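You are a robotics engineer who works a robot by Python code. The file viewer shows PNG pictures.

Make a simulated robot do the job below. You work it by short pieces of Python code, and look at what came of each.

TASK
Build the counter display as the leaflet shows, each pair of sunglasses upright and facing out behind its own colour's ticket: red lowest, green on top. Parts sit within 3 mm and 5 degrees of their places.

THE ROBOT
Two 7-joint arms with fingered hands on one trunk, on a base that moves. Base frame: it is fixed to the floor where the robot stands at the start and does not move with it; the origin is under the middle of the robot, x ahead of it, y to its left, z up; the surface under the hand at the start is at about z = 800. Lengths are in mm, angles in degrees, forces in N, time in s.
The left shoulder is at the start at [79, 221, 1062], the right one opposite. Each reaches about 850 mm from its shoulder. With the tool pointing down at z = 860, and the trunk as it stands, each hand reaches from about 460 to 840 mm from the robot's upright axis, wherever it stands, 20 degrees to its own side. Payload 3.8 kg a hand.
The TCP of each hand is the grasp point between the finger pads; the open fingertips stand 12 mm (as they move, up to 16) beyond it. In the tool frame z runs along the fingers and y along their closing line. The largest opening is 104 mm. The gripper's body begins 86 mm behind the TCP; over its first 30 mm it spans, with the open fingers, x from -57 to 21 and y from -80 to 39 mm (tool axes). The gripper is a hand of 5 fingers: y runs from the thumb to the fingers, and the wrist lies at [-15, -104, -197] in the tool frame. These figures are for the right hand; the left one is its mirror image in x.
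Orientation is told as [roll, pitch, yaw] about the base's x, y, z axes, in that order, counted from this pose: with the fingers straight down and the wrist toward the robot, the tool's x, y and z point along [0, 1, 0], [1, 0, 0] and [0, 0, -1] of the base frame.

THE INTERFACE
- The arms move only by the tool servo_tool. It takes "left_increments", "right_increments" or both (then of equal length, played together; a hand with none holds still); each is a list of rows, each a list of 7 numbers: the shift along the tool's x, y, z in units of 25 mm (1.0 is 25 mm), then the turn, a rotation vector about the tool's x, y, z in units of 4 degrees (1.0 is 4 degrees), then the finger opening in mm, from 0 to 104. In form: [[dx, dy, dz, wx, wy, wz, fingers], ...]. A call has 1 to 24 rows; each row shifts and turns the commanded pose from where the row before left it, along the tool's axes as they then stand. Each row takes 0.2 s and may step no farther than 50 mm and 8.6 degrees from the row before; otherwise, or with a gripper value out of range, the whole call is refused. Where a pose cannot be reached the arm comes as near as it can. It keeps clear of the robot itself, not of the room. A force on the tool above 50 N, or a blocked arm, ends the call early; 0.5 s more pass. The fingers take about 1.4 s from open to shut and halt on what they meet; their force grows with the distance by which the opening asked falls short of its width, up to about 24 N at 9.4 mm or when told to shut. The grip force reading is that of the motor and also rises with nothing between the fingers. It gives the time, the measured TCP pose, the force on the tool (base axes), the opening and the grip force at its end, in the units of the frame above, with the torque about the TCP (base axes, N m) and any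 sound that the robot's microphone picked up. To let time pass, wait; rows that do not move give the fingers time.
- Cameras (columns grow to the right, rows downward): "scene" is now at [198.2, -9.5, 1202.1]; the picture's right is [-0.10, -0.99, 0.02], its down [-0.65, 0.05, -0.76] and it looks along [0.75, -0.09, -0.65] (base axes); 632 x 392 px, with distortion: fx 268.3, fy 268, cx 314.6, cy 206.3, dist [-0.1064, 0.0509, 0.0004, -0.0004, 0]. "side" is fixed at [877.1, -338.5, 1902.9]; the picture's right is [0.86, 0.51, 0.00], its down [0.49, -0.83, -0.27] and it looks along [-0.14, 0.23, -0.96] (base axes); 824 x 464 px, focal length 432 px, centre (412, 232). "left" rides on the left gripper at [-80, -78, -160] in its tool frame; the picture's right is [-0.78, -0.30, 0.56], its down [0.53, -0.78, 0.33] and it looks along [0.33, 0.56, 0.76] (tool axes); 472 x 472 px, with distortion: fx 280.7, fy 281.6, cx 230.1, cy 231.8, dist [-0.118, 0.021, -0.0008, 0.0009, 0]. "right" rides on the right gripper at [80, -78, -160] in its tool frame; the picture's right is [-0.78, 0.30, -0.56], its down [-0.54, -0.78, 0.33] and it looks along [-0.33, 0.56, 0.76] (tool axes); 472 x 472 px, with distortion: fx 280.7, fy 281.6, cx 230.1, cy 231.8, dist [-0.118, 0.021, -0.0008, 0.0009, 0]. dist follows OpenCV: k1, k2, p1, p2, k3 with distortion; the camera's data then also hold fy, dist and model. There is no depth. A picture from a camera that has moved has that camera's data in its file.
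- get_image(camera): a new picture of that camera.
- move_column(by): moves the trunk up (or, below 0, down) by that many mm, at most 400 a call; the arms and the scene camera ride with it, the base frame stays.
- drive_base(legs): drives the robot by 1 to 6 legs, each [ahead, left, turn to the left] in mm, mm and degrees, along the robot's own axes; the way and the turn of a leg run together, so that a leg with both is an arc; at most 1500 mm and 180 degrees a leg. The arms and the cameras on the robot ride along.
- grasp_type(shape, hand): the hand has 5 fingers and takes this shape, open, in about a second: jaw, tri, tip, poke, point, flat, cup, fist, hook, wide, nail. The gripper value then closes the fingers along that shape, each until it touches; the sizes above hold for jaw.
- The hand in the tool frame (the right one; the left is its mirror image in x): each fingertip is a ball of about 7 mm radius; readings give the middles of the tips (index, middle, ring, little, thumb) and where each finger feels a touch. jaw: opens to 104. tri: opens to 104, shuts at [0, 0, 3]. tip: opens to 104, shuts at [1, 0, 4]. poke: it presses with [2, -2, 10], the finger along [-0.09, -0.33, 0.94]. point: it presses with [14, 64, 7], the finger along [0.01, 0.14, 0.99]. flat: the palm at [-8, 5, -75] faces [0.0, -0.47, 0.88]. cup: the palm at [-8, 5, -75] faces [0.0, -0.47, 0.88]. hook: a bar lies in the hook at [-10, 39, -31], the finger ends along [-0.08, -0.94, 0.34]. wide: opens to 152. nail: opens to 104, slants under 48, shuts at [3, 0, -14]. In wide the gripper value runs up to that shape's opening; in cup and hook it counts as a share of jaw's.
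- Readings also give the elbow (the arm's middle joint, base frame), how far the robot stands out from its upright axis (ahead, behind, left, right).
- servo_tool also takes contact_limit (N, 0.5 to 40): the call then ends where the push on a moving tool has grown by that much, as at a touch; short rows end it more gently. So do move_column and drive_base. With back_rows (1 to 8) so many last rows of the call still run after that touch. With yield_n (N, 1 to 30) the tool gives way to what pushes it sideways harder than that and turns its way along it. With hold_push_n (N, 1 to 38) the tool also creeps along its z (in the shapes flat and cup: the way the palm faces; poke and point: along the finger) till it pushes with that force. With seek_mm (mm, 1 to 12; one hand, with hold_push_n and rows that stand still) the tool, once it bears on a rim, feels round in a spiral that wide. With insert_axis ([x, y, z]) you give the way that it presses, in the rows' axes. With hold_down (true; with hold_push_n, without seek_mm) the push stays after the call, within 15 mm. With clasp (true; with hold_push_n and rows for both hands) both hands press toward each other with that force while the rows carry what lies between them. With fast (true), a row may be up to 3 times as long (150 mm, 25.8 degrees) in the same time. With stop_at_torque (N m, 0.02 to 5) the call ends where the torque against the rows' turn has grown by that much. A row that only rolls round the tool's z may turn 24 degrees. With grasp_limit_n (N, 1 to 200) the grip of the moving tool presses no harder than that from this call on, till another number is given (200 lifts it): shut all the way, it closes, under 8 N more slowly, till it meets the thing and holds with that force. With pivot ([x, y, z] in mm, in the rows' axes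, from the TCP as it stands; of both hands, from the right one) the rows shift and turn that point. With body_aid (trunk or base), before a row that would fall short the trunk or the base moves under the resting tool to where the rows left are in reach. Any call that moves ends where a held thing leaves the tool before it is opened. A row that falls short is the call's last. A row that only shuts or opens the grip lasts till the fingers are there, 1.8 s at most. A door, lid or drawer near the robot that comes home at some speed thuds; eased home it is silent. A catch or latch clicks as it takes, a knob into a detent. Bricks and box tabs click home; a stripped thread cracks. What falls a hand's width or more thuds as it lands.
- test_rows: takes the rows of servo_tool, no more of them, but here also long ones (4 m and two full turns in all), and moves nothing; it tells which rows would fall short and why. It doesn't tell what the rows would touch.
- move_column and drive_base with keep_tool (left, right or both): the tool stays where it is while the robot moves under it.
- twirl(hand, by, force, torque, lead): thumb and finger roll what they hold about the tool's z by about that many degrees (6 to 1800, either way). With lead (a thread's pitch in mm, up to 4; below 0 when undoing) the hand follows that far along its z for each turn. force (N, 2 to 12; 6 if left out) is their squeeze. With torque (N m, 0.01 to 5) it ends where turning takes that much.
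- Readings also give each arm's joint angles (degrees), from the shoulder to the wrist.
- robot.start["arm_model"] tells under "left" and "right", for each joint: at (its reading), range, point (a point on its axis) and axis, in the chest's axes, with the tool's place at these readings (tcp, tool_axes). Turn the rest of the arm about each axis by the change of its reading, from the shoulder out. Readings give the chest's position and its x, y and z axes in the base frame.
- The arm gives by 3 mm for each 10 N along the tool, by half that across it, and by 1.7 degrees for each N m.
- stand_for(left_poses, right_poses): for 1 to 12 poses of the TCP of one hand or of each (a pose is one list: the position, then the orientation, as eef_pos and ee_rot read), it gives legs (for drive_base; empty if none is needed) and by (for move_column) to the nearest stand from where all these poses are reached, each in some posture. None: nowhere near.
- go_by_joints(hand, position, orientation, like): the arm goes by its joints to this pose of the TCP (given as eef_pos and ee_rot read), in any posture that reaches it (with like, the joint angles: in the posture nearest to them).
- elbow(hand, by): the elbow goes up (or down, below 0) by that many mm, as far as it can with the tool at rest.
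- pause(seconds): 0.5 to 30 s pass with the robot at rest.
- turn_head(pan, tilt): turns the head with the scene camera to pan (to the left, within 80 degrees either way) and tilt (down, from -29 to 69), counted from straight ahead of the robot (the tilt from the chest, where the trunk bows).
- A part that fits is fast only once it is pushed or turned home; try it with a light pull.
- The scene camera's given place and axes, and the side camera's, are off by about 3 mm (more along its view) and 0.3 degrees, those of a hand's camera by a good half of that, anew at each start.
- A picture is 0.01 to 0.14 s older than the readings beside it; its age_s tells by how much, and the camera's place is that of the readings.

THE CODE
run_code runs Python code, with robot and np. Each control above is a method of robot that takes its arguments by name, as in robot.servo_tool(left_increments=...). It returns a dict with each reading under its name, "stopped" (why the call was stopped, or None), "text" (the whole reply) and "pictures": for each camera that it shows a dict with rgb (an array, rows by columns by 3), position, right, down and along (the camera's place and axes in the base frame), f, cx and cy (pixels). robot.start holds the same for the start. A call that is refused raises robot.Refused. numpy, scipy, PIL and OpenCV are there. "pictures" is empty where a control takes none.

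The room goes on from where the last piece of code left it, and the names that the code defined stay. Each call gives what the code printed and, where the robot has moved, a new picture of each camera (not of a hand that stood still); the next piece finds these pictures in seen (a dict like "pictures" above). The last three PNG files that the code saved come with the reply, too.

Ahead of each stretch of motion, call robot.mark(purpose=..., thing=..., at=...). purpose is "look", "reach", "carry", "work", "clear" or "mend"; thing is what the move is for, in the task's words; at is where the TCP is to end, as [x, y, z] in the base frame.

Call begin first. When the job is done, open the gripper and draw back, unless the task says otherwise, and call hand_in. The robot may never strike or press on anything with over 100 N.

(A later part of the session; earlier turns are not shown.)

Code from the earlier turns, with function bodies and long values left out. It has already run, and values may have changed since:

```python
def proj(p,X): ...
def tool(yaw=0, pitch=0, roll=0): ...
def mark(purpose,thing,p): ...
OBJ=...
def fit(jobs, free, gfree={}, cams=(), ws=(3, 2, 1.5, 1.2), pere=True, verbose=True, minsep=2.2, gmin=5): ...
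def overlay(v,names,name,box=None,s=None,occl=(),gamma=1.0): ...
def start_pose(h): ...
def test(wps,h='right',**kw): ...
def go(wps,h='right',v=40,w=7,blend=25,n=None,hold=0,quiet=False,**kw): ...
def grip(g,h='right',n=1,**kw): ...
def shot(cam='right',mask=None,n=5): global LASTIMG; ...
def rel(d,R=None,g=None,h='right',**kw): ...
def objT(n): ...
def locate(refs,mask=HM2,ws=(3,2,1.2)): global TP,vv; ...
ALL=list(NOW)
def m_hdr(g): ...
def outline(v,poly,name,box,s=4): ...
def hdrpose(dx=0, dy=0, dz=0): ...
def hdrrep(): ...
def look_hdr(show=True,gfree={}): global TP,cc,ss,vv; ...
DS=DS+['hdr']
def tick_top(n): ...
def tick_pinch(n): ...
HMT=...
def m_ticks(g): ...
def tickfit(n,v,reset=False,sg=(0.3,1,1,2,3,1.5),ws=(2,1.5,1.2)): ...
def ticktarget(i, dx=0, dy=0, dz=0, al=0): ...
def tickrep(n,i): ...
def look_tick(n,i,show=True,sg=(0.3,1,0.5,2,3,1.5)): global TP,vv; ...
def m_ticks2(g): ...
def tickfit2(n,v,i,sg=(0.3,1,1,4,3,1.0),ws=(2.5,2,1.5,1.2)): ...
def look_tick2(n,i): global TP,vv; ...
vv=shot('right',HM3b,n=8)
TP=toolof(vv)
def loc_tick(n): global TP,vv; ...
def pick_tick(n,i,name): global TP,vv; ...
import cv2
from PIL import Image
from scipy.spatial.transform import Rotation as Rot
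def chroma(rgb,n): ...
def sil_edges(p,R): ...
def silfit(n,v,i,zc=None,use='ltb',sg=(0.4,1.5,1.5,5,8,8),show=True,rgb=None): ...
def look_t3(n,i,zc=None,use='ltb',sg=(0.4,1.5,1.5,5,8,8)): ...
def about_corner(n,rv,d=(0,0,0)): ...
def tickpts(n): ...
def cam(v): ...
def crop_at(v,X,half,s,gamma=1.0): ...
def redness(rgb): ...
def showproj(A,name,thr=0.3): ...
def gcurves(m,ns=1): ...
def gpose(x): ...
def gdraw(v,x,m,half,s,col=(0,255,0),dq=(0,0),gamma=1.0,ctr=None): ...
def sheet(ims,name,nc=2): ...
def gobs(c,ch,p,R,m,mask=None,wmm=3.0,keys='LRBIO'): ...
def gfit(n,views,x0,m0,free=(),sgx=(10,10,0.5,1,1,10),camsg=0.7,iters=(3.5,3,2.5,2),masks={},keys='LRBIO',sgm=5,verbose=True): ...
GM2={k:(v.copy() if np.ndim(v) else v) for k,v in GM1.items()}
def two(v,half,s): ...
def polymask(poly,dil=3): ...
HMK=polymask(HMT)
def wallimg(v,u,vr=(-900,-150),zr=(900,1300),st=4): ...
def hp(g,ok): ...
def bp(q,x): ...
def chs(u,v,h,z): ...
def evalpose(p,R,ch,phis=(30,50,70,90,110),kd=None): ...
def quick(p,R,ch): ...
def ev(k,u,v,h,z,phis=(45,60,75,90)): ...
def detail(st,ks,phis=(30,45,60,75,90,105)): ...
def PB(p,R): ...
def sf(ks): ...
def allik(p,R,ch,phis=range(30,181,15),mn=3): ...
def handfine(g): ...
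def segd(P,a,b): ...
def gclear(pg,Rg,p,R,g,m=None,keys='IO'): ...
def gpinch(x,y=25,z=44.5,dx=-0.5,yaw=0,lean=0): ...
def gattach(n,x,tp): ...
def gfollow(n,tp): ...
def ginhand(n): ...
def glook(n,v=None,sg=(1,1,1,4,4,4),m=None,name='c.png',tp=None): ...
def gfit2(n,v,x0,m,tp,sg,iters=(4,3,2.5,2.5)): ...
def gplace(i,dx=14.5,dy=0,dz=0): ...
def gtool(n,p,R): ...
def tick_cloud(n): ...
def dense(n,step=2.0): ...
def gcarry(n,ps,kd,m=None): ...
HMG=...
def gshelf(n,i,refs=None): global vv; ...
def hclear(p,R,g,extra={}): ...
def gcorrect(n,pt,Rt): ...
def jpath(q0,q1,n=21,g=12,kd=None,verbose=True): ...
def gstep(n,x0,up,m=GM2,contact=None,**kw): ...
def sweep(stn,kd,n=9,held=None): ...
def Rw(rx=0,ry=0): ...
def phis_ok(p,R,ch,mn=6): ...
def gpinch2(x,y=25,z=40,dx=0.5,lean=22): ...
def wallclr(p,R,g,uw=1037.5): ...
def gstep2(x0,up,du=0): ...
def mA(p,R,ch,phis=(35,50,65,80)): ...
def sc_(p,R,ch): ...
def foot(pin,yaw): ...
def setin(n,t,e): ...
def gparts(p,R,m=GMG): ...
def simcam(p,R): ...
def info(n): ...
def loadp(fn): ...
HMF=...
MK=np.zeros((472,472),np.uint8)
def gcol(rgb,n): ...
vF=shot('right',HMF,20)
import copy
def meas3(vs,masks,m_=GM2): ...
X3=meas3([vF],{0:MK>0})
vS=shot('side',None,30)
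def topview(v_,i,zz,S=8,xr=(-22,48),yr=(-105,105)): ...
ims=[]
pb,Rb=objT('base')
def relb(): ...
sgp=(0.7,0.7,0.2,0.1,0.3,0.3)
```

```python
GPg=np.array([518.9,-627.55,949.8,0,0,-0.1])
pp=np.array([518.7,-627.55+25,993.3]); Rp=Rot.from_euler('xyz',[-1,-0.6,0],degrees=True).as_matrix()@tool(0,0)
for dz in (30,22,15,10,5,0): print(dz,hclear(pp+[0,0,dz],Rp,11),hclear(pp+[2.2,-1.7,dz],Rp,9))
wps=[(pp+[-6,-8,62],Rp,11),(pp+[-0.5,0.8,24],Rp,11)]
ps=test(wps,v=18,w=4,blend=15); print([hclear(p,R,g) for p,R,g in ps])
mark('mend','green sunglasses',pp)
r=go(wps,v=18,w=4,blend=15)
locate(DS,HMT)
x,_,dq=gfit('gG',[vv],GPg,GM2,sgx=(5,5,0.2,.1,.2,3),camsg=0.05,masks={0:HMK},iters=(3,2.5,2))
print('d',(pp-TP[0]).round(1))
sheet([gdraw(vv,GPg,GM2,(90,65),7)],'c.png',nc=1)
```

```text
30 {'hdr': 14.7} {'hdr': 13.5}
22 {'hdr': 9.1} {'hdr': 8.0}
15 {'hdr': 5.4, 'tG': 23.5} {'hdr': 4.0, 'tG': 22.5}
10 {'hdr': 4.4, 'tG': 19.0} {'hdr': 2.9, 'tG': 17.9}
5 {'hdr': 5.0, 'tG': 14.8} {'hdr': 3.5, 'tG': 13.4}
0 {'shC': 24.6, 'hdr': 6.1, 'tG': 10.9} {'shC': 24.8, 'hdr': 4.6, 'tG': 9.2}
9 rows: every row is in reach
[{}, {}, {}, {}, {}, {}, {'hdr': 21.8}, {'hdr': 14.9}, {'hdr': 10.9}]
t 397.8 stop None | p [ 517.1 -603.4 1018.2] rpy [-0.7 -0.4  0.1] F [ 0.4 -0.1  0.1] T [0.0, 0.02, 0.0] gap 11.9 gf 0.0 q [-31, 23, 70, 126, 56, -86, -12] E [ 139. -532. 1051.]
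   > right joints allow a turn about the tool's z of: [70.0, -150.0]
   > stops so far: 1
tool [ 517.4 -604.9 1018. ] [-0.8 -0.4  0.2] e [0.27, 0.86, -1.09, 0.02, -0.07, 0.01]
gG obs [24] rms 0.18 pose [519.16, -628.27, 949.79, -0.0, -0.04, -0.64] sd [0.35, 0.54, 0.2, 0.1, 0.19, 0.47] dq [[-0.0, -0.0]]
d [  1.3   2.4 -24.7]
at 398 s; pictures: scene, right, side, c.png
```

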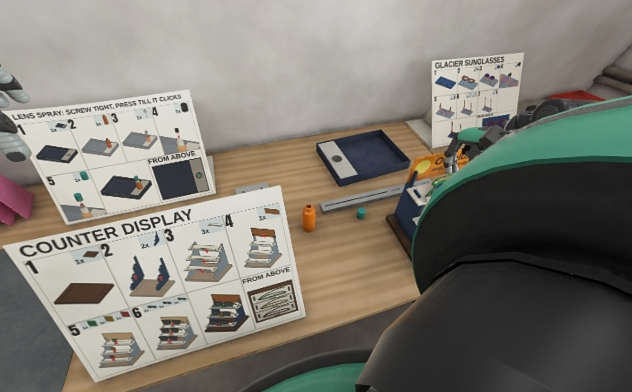

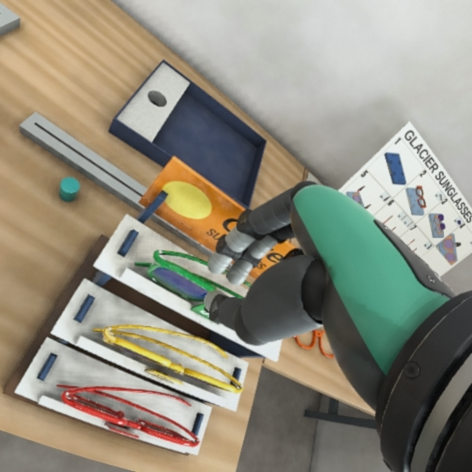

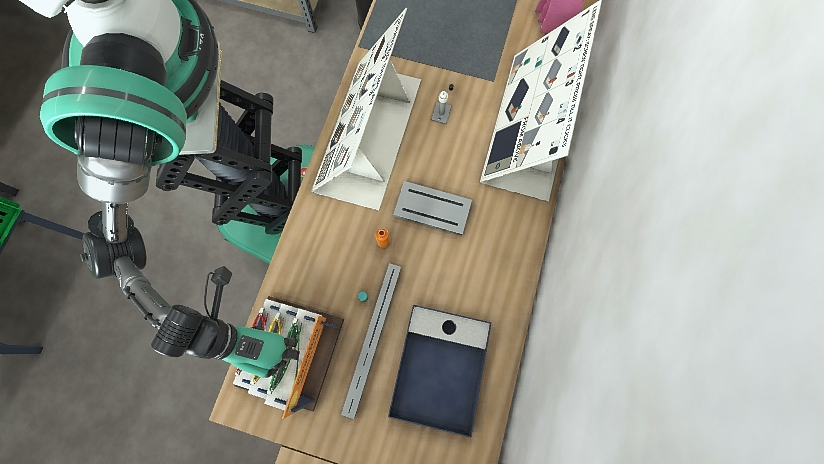

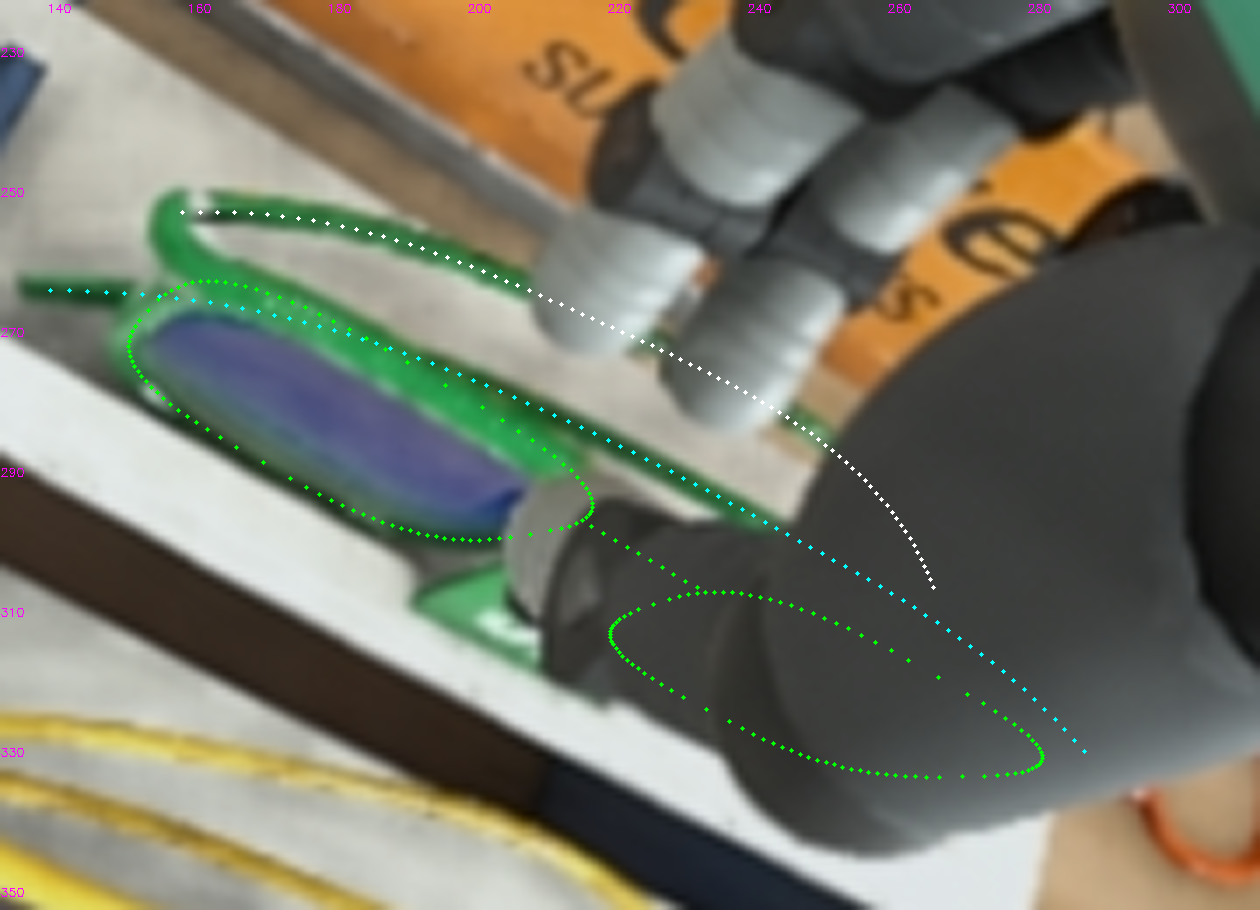

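```python
d=np.array([1.3,1.6,-24.6]); p0,R0=start_pose('right')
r=go([(p0+d*[1,1,0.35],R0,11),(p0+d,R0,11)],v=6,w=3,blend=4,contact_limit=2.5)
locate(DS,HMT); vA=vv; TPA=TP
x,_,dq=gfit('gG',[vv],GPg,GM2,sgx=(5,5,0.2,.1,.2,3),camsg=0.05,masks={0:HMK},iters=(3,2.5,2)); xA=x
pg,Rg=gpose(x); print('tool in glasses',(Rg.T@(TP[0]-pg)).round(1))
sheet([gdraw(vv,x,GM2,(90,65),7)],'c.png',nc=1)
```

```text
t 399.3 stop None | p [ 517.8 -603.3  992.4] rpy [-0.7 -0.4  0.1] F [-0.2  0.1 -0.4] T [-0.03, 0.02, 0.01] gap 12.0 gf 0.0 q [-32, 21, 67, 125, 54, -83, -14] E [ 133. -517. 1047.]
   > right joints allow a turn about the tool's z of: [260.0, -170.0]
   > stops so far: 1
tool [ 517.8 -603.7  992.5] [-0.8 -0.4  0.2] e [0.61, -1.15, 0.46, -0.04, 0.0, -0.04]
gG obs [17] rms 0.27 pose [519.77, -628.62, 949.8, -0.0, -0.01, -0.23] sd [0.48, 0.55, 0.2, 0.1, 0.19, 0.63] dq [[0.0, -0.0]]
tool in glasses [-2.  24.9 42.7]
at 399 s; pictures: scene, right, side, c.png
```

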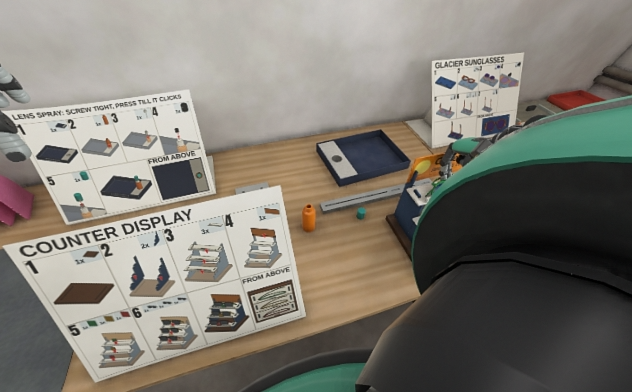

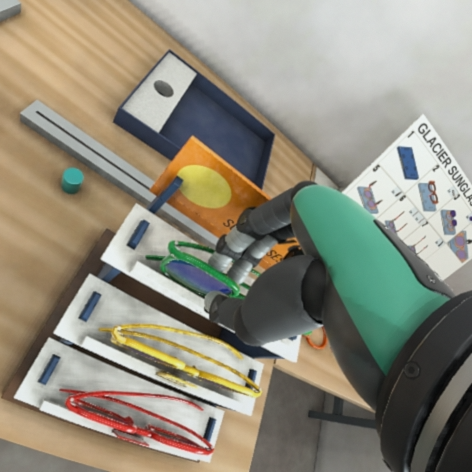

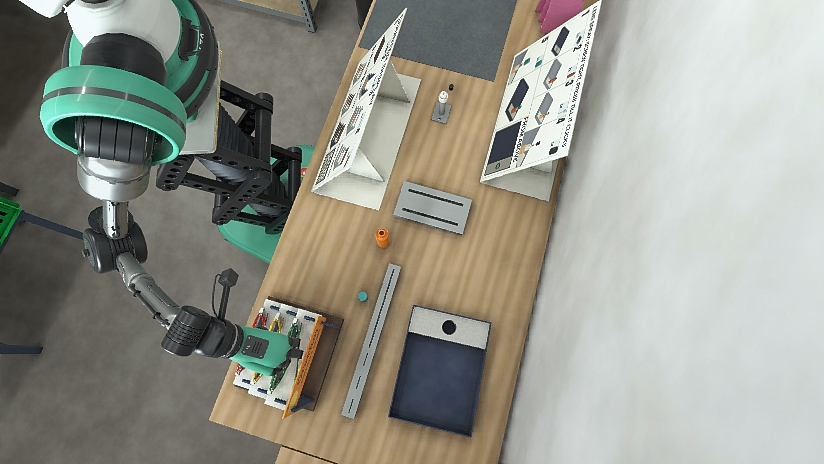

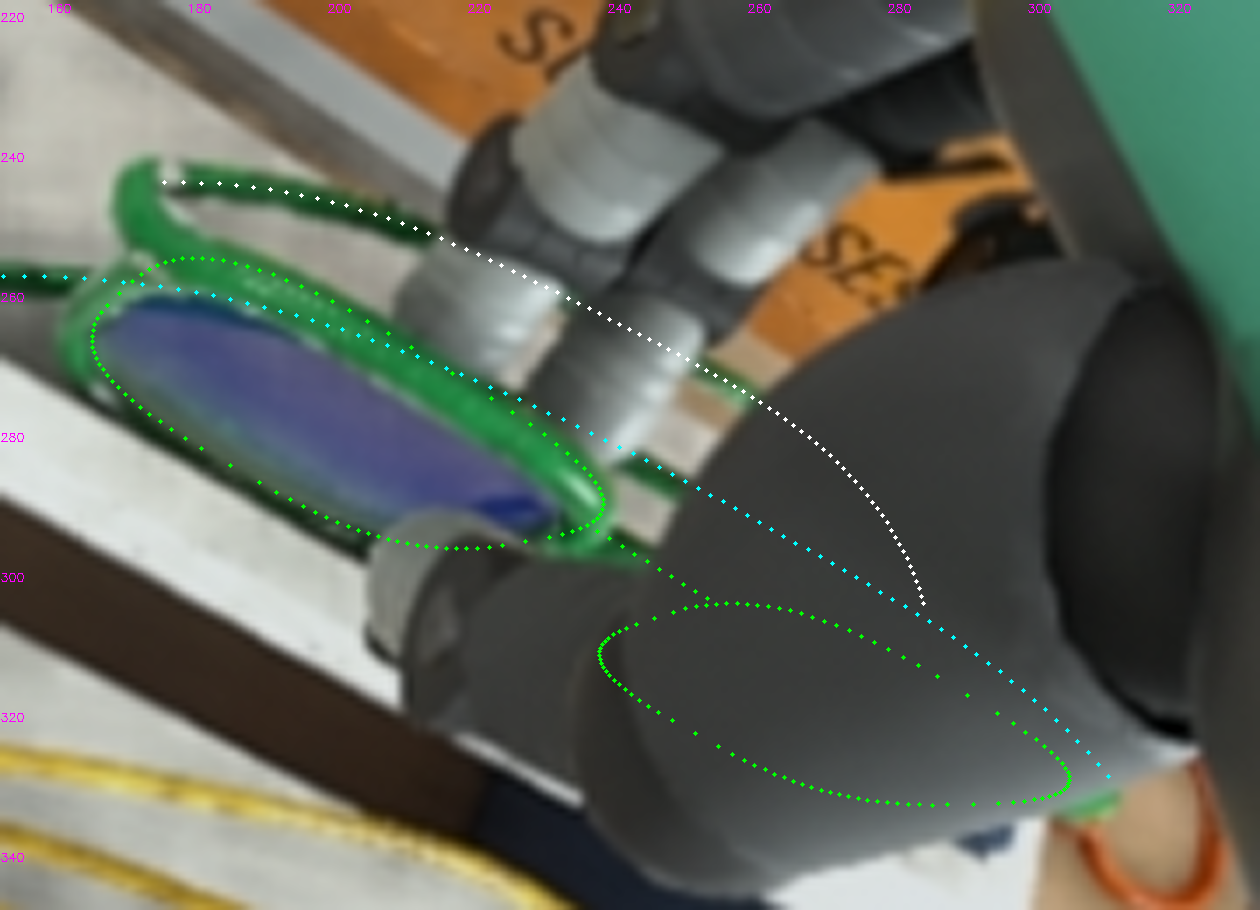

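```python
r=rel([1.3,0,0.9],g=9,v=3)
r=grip(0,n=3,grasp_limit_n=8)
locate(DS,HMG); TPB=TP; vB=vv
gattach('gG',xA,TP); 
d=np.array([520.8,TPB[0][1]-1.4,993.6])-TPB[0]; print(d)
r=rel(d,v=1.5,contact_limit=2.5)
locate(DS,HMG); vC=vv
x,_=glook('gG',v=vv,tp=TP,m=GM2,sg=(1.5,0.5,0.7,1,3,2))
```

```text
t 400.0 stop None | p [ 519.3 -601.9  995. ] rpy [-0.7 -0.4  0.1] F [ 0.1  0.7 -0.3] T [-0.0, -0.02, -0.01] gap 10.3 gf 0.0 q [-32, 21, 67, 125, 54, -83, -13] E [ 133. -518. 1048.]
   > right joints allow a turn about the tool's z of: [80.0, -170.0]
   > stops so far: 1
t 401.6 stop None | p [ 519.1 -601.8  995. ] rpy [-0.7 -0.4  0.1] F [ 0.4  0.1 -0.2] T [0.0, 0.02, -0.02] gap 0.0 gf 8.6 q [-32, 21, 67, 125, 54, -83, -13] E [ 133. -518. 1048.]
   > right_mean force: [0.03, 0.03, 0.31]
   > right_touch: [[9.2, 1.6, 1.5], [-9.4, 1.4, 3.0], -, -, [-0.2, -1.6, 2.2]]
   > right joints allow a turn about the tool's z of: [80.0, -170.0]
   > stops so far: 1
   tips [[8.2, 5.8, 5.2], [-8.6, 6.5, 3.7], [-24.9, -7.1, -61.5], [-35.7, -6.7, -66.4], [-0.7, -7.7, 3.7]]
tool [ 519.3 -603.2  994.2] [-0.8 -0.4  0.2] e [-0.05, -0.18, 0.01, 0.05, 0.03, 0.05]
[ 1.5 -1.4 -0.6]
t 402.4 stop None | p [ 521.1 -603.6  993.2] rpy [-0.8 -0.3  0.3] F [-1.  -0.3 -0.4] T [-0.03, -0.02, 0.01] gap 0.0 gf 7.9 q [-31, 21, 67, 124, 54, -83, -13] E [ 135. -521. 1048.]
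   > right_touch: [[8.3, 1.6, 2.2], [-9.9, 1.9, 2.5], -, -, [0.7, -1.5, 1.8]]
   > right joints allow a turn about the tool's z of: [260.0, -170.0]
   > stops so far: 1
tool [ 520.8 -604.3  993.7] [-0.9 -0.4  0.2] e [0.34, -0.02, -0.37, 0.06, 0.03, 0.0]
gG obs 17 ILO rms 0.22 pose [522.4, -628.2, 948.4, 1.5, -2.1, 0.2] sd [0.5, 0.7, 0.7, 1.3, 0.6, 0.7]
('tool in glasses', [0.2, 25.1, 44.7], 'rot', [2.4, -1.7, -0.0])
at 402 s; pictures: scene, right, side, c.png
```

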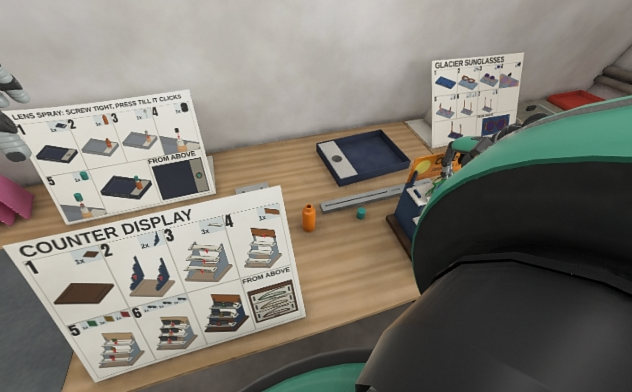

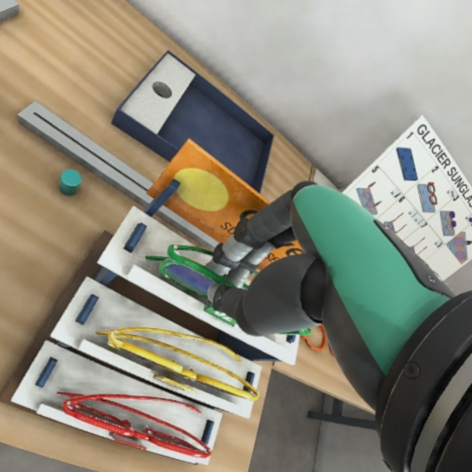

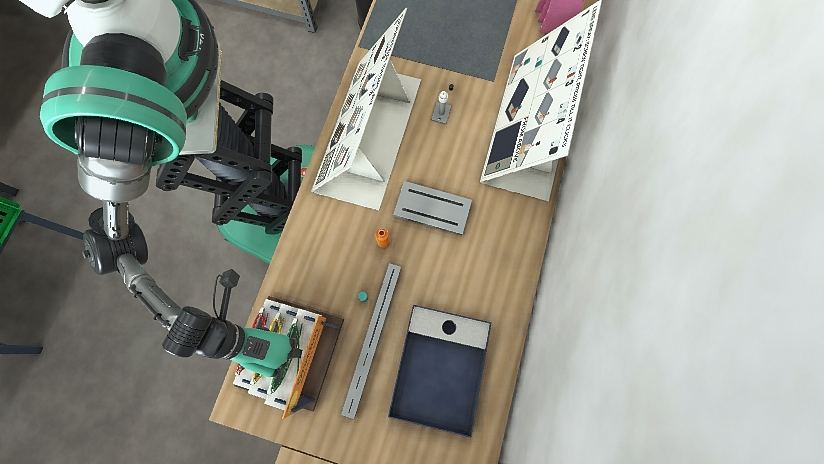

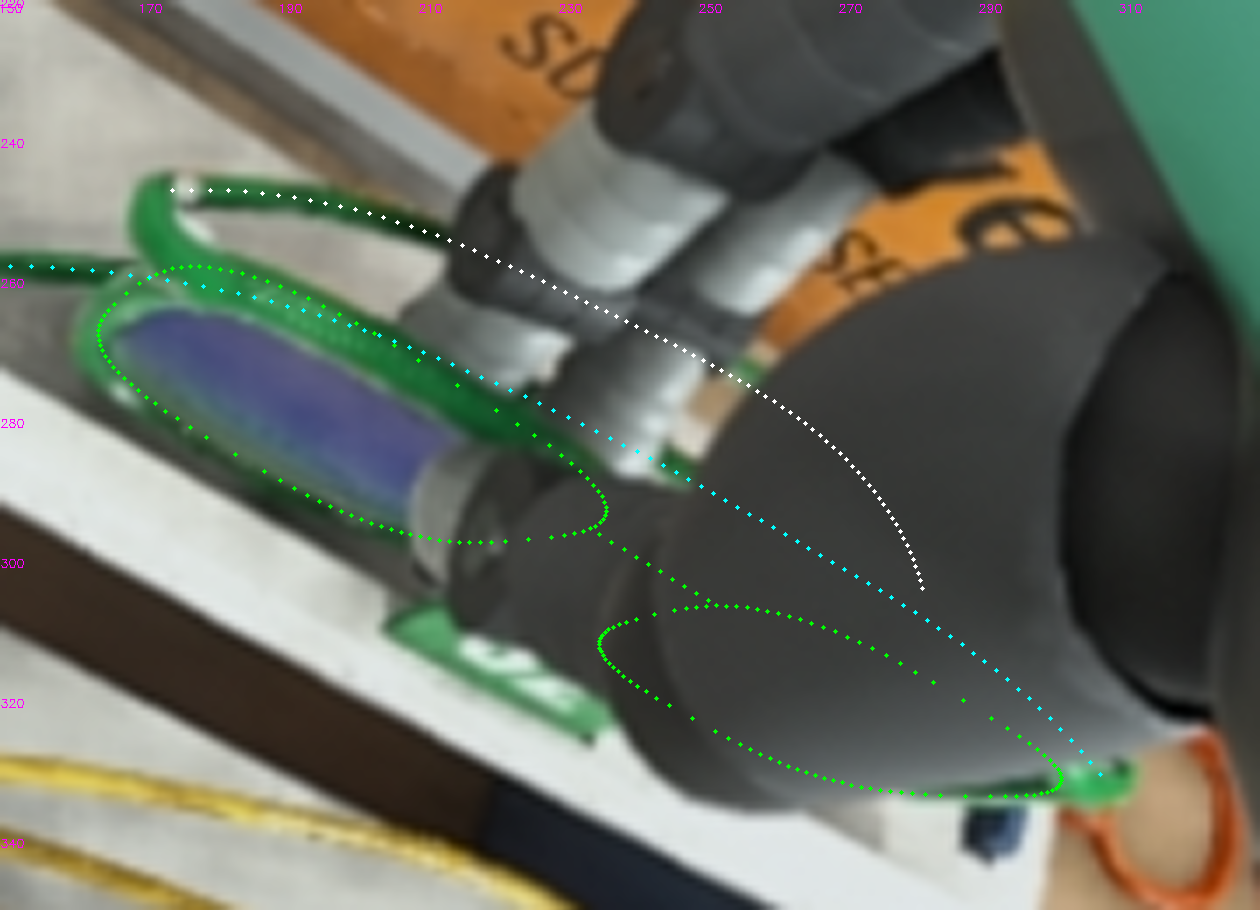

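```python
mark('clear','green sunglasses',[520.8,-604.3,993.7])
r=grip(9,n=2)
locate(DS,HMT); vD=vv
x,_,dq=gfit('gG',[vv],xA+[1.5,-1,0,0,0,0],GM2,sgx=(5,5,0.2,.1,.2,3),camsg=0.05,masks={0:HMK},iters=(3,2.5,2))
print('shift',(x-xA).round(1)); pg,Rg=gpose(x); print('tool in glasses',(Rg.T@(TP[0]-pg)).round(1))
ims=[]
for v_ in (vA,vD):
    im_,xs,ys=topview(v_,2,40.4)
    for yy in (-70,0,70): cv2.line(im_,(int((105-yy)*8),0),(int((105-yy)*8),im_.shape[0]),(255,0,255),1)
    cv2.line(im_,(0,48*8),(im_.shape[1],48*8),(255,0,255),1); ims.append(im_)
sheet(ims,'a.png',nc=1); print(gplace(2)[0])
```

```text
t 404.1 stop None | p [ 521.1 -603.6  993.1] rpy [-0.6 -0.4  0.2] F [0.4 0.  0.1] T [-0.0, -0.02, 0.01] gap 6.9 gf 0.1 q [-31, 21, 67, 124, 54, -83, -13] E [ 135. -521. 1048.]
   > right_mean force: [0.16, 0.07, 0.12]
   > right joints allow a turn about the tool's z of: [260.0, -170.0]
   > stops so far: 1
   tips [[8.3, 12.0, 5.2], [-7.9, 12.1, 3.7], [-25.1, -6.9, -55.5], [-36.9, -9.1, -61.9], [-0.1, -11.5, 3.2]]
tool [ 520.8 -604.3  993.6] [-0.8 -0.4  0.2] e [0.37, 0.05, -0.37, 0.06, 0.04, -0.01]
gG obs [18] rms 0.29 pose [520.58, -629.03, 949.78, 0.0, -0.1, 1.47] sd [0.42, 0.58, 0.2, 0.1, 0.22, 0.57] dq [[-0.0, -0.0]]
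shift [ 0.8 -0.4 -0.   0.  -0.1  1.7]
tool in glasses [ 0.9 24.7 43.8]
[ 520.7 -628.8  949.9]
at 404 s; pictures: scene, right, side, a.png
```

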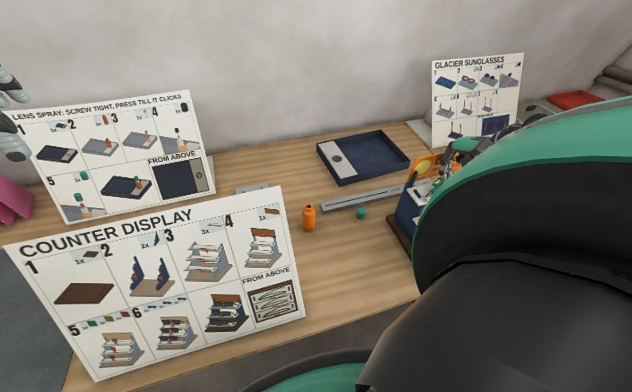

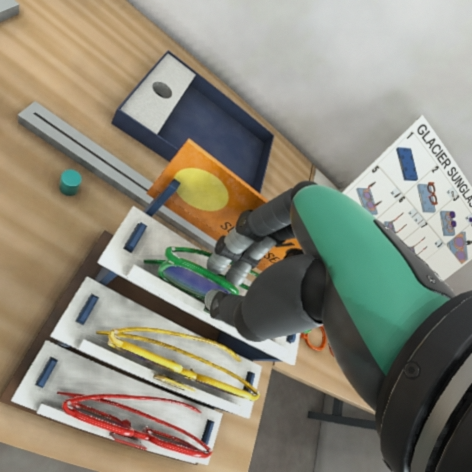

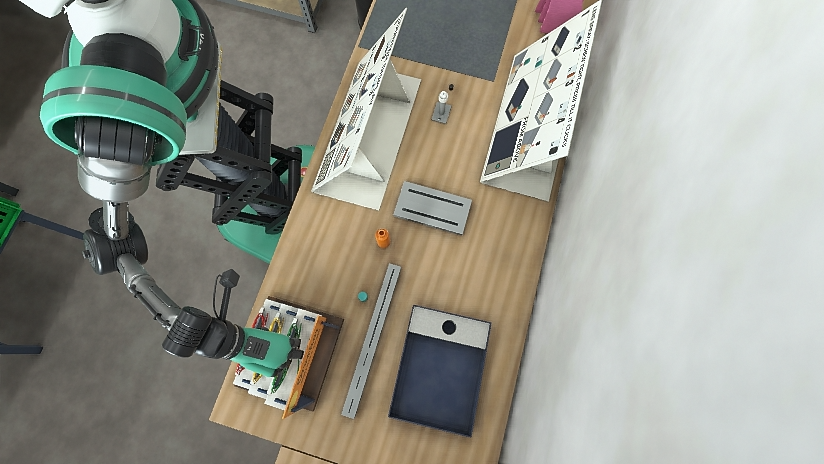

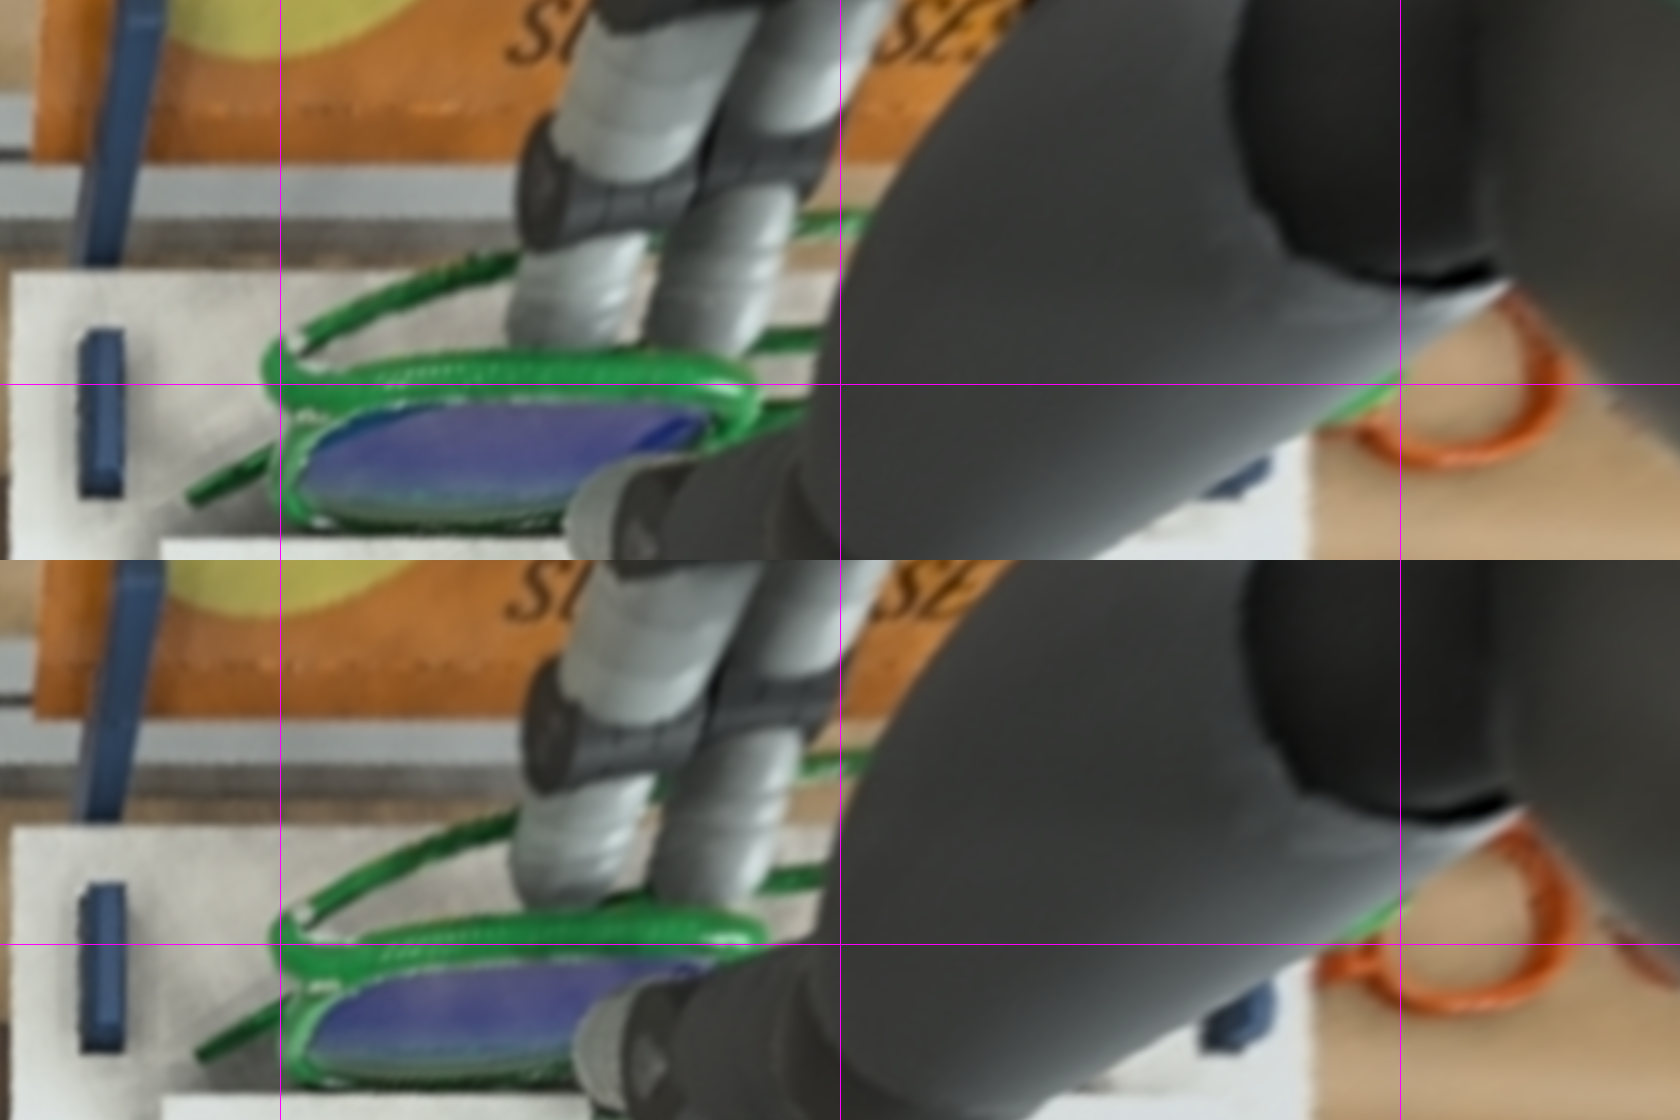

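```python
p0,R0=start_pose('right')
wps=[(p0+[-0.5,0,6],R0,9),(p0+[-0.5,0,19],R0,9),(p0+[-3,0,30],R0,9)]
ps=test(wps,v=5,w=3,blend=4); print([hclear(p+(TP[0]-p0),R,g).get('hdr') for p,R,g in ps])
mark('clear','green sunglasses',[497,-668,1115])
r=go(wps,v=5,w=3,blend=4,contact_limit=3)
if not r['stopped']:
    p0,R0=start_pose('right')
    wps=[(p0+[-12,-12,45],R0,16),([497,-668,1115],tool(0,0),60)]
    ps=test(wps,v=20,w=4,blend=20); print([hclear(p,R,g) for p,R,g in ps])
    r=go(wps,v=20,w=4,blend=20)
    vF2=shot('right',HMF,20); fit([(vF2,DS,ALL)],{},ws=(3,2,1.2,1.0)); print(vF2.e.round(2))
    X3=meas3([vF2],{0:MK>0})
    ims=[]
    for i in (2,1,0):
        im_,xs,ys=topview(vF2,i,40.4)
        for yy in (-70,0,70): cv2.line(im_,(int((105-yy)*8),0),(int((105-yy)*8),im_.shape[0]),(255,0,255),1)
        cv2.line(im_,(0,48*8),(im_.shape[1],48*8),(255,0,255),1); ims.append(im_)
    sheet(ims,'a.png',nc=1)
    Image.fromarray(cv2.resize(cam(vF2)['rgb'][150:420,0:270],None,fx=5,fy=5,interpolation=cv2.INTER_CUBIC)).save('b.png')
```

```text
8 rows: every row is in reach
[4.3, 3.7, 3.6, 5.1, 8.1, 12.1, 14.9, 16.2]
t 406.0 stop None | p [ 518.8 -603.7 1022.8] rpy [-0.6 -0.4  0.2] F [-0.3 -0.1 -0.7] T [-0.02, 0.01, 0.0] gap 7.0 gf 0.0 q [-31, 24, 70, 126, 57, -87, -11] E [ 144. -532. 1053.]
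   > right joints allow a turn about the tool's z of: [70.0, -140.0]
   > stops so far: 1
8 rows: every row is in reach
[{'hdr': 21.4}, {}, {}, {}, {}, {}, {}, {}]
t 408.1 stop None | p [ 495.8 -666.9 1117.7] rpy [-0.5  0.   0.2] F [-0.2  0.   0.5] T [0.01, 0.01, 0.02] gap 56.6 gf 0.1 q [-31, 37, 87, 117, 67, -101, -14] E [ 176. -578. 1090.]
   > right joints allow a turn about the tool's z of: [90.0, -90.0]
   > stops so far: 1
right:1152/0.13 
[-0.1  0.3 -0.8 -0.   0.   0. ]
gR obs [131] rms 0.26 pose [407.67, -630.51, 854.38, -0.0, 0.86, -0.06] sd [0.13, 0.6, 0.2, 0.1, 0.23, 0.1] dq [[0.0, 0.0]]
gR vs place [-1.2 -1.3  0. ] [-0.2  1.1 -0.1]
gY obs [68] rms 0.11 pose [464.54, -629.36, 901.82, 0.0, 0.03, 0.85] sd [0.18, 1.08, 0.2, 0.1, 0.19, 0.37] dq [[-0.0, 0.0]]
gY vs place [-0.6 -0.2 -0. ] [-0.1 -0.4  0.9]
gG obs [86] rms 0.33 pose [520.94, -628.87, 949.98, -0.01, -0.26, 2.59] sd [0.16, 0.51, 0.22, 0.1, 0.31, 0.15] dq [[0.0, -0.0]]
gG vs place [ 0.2 -0.1  0.1] [-0.1 -0.2  2.2]
at 408 s; pictures: scene, right, side, a.png, b.png
```

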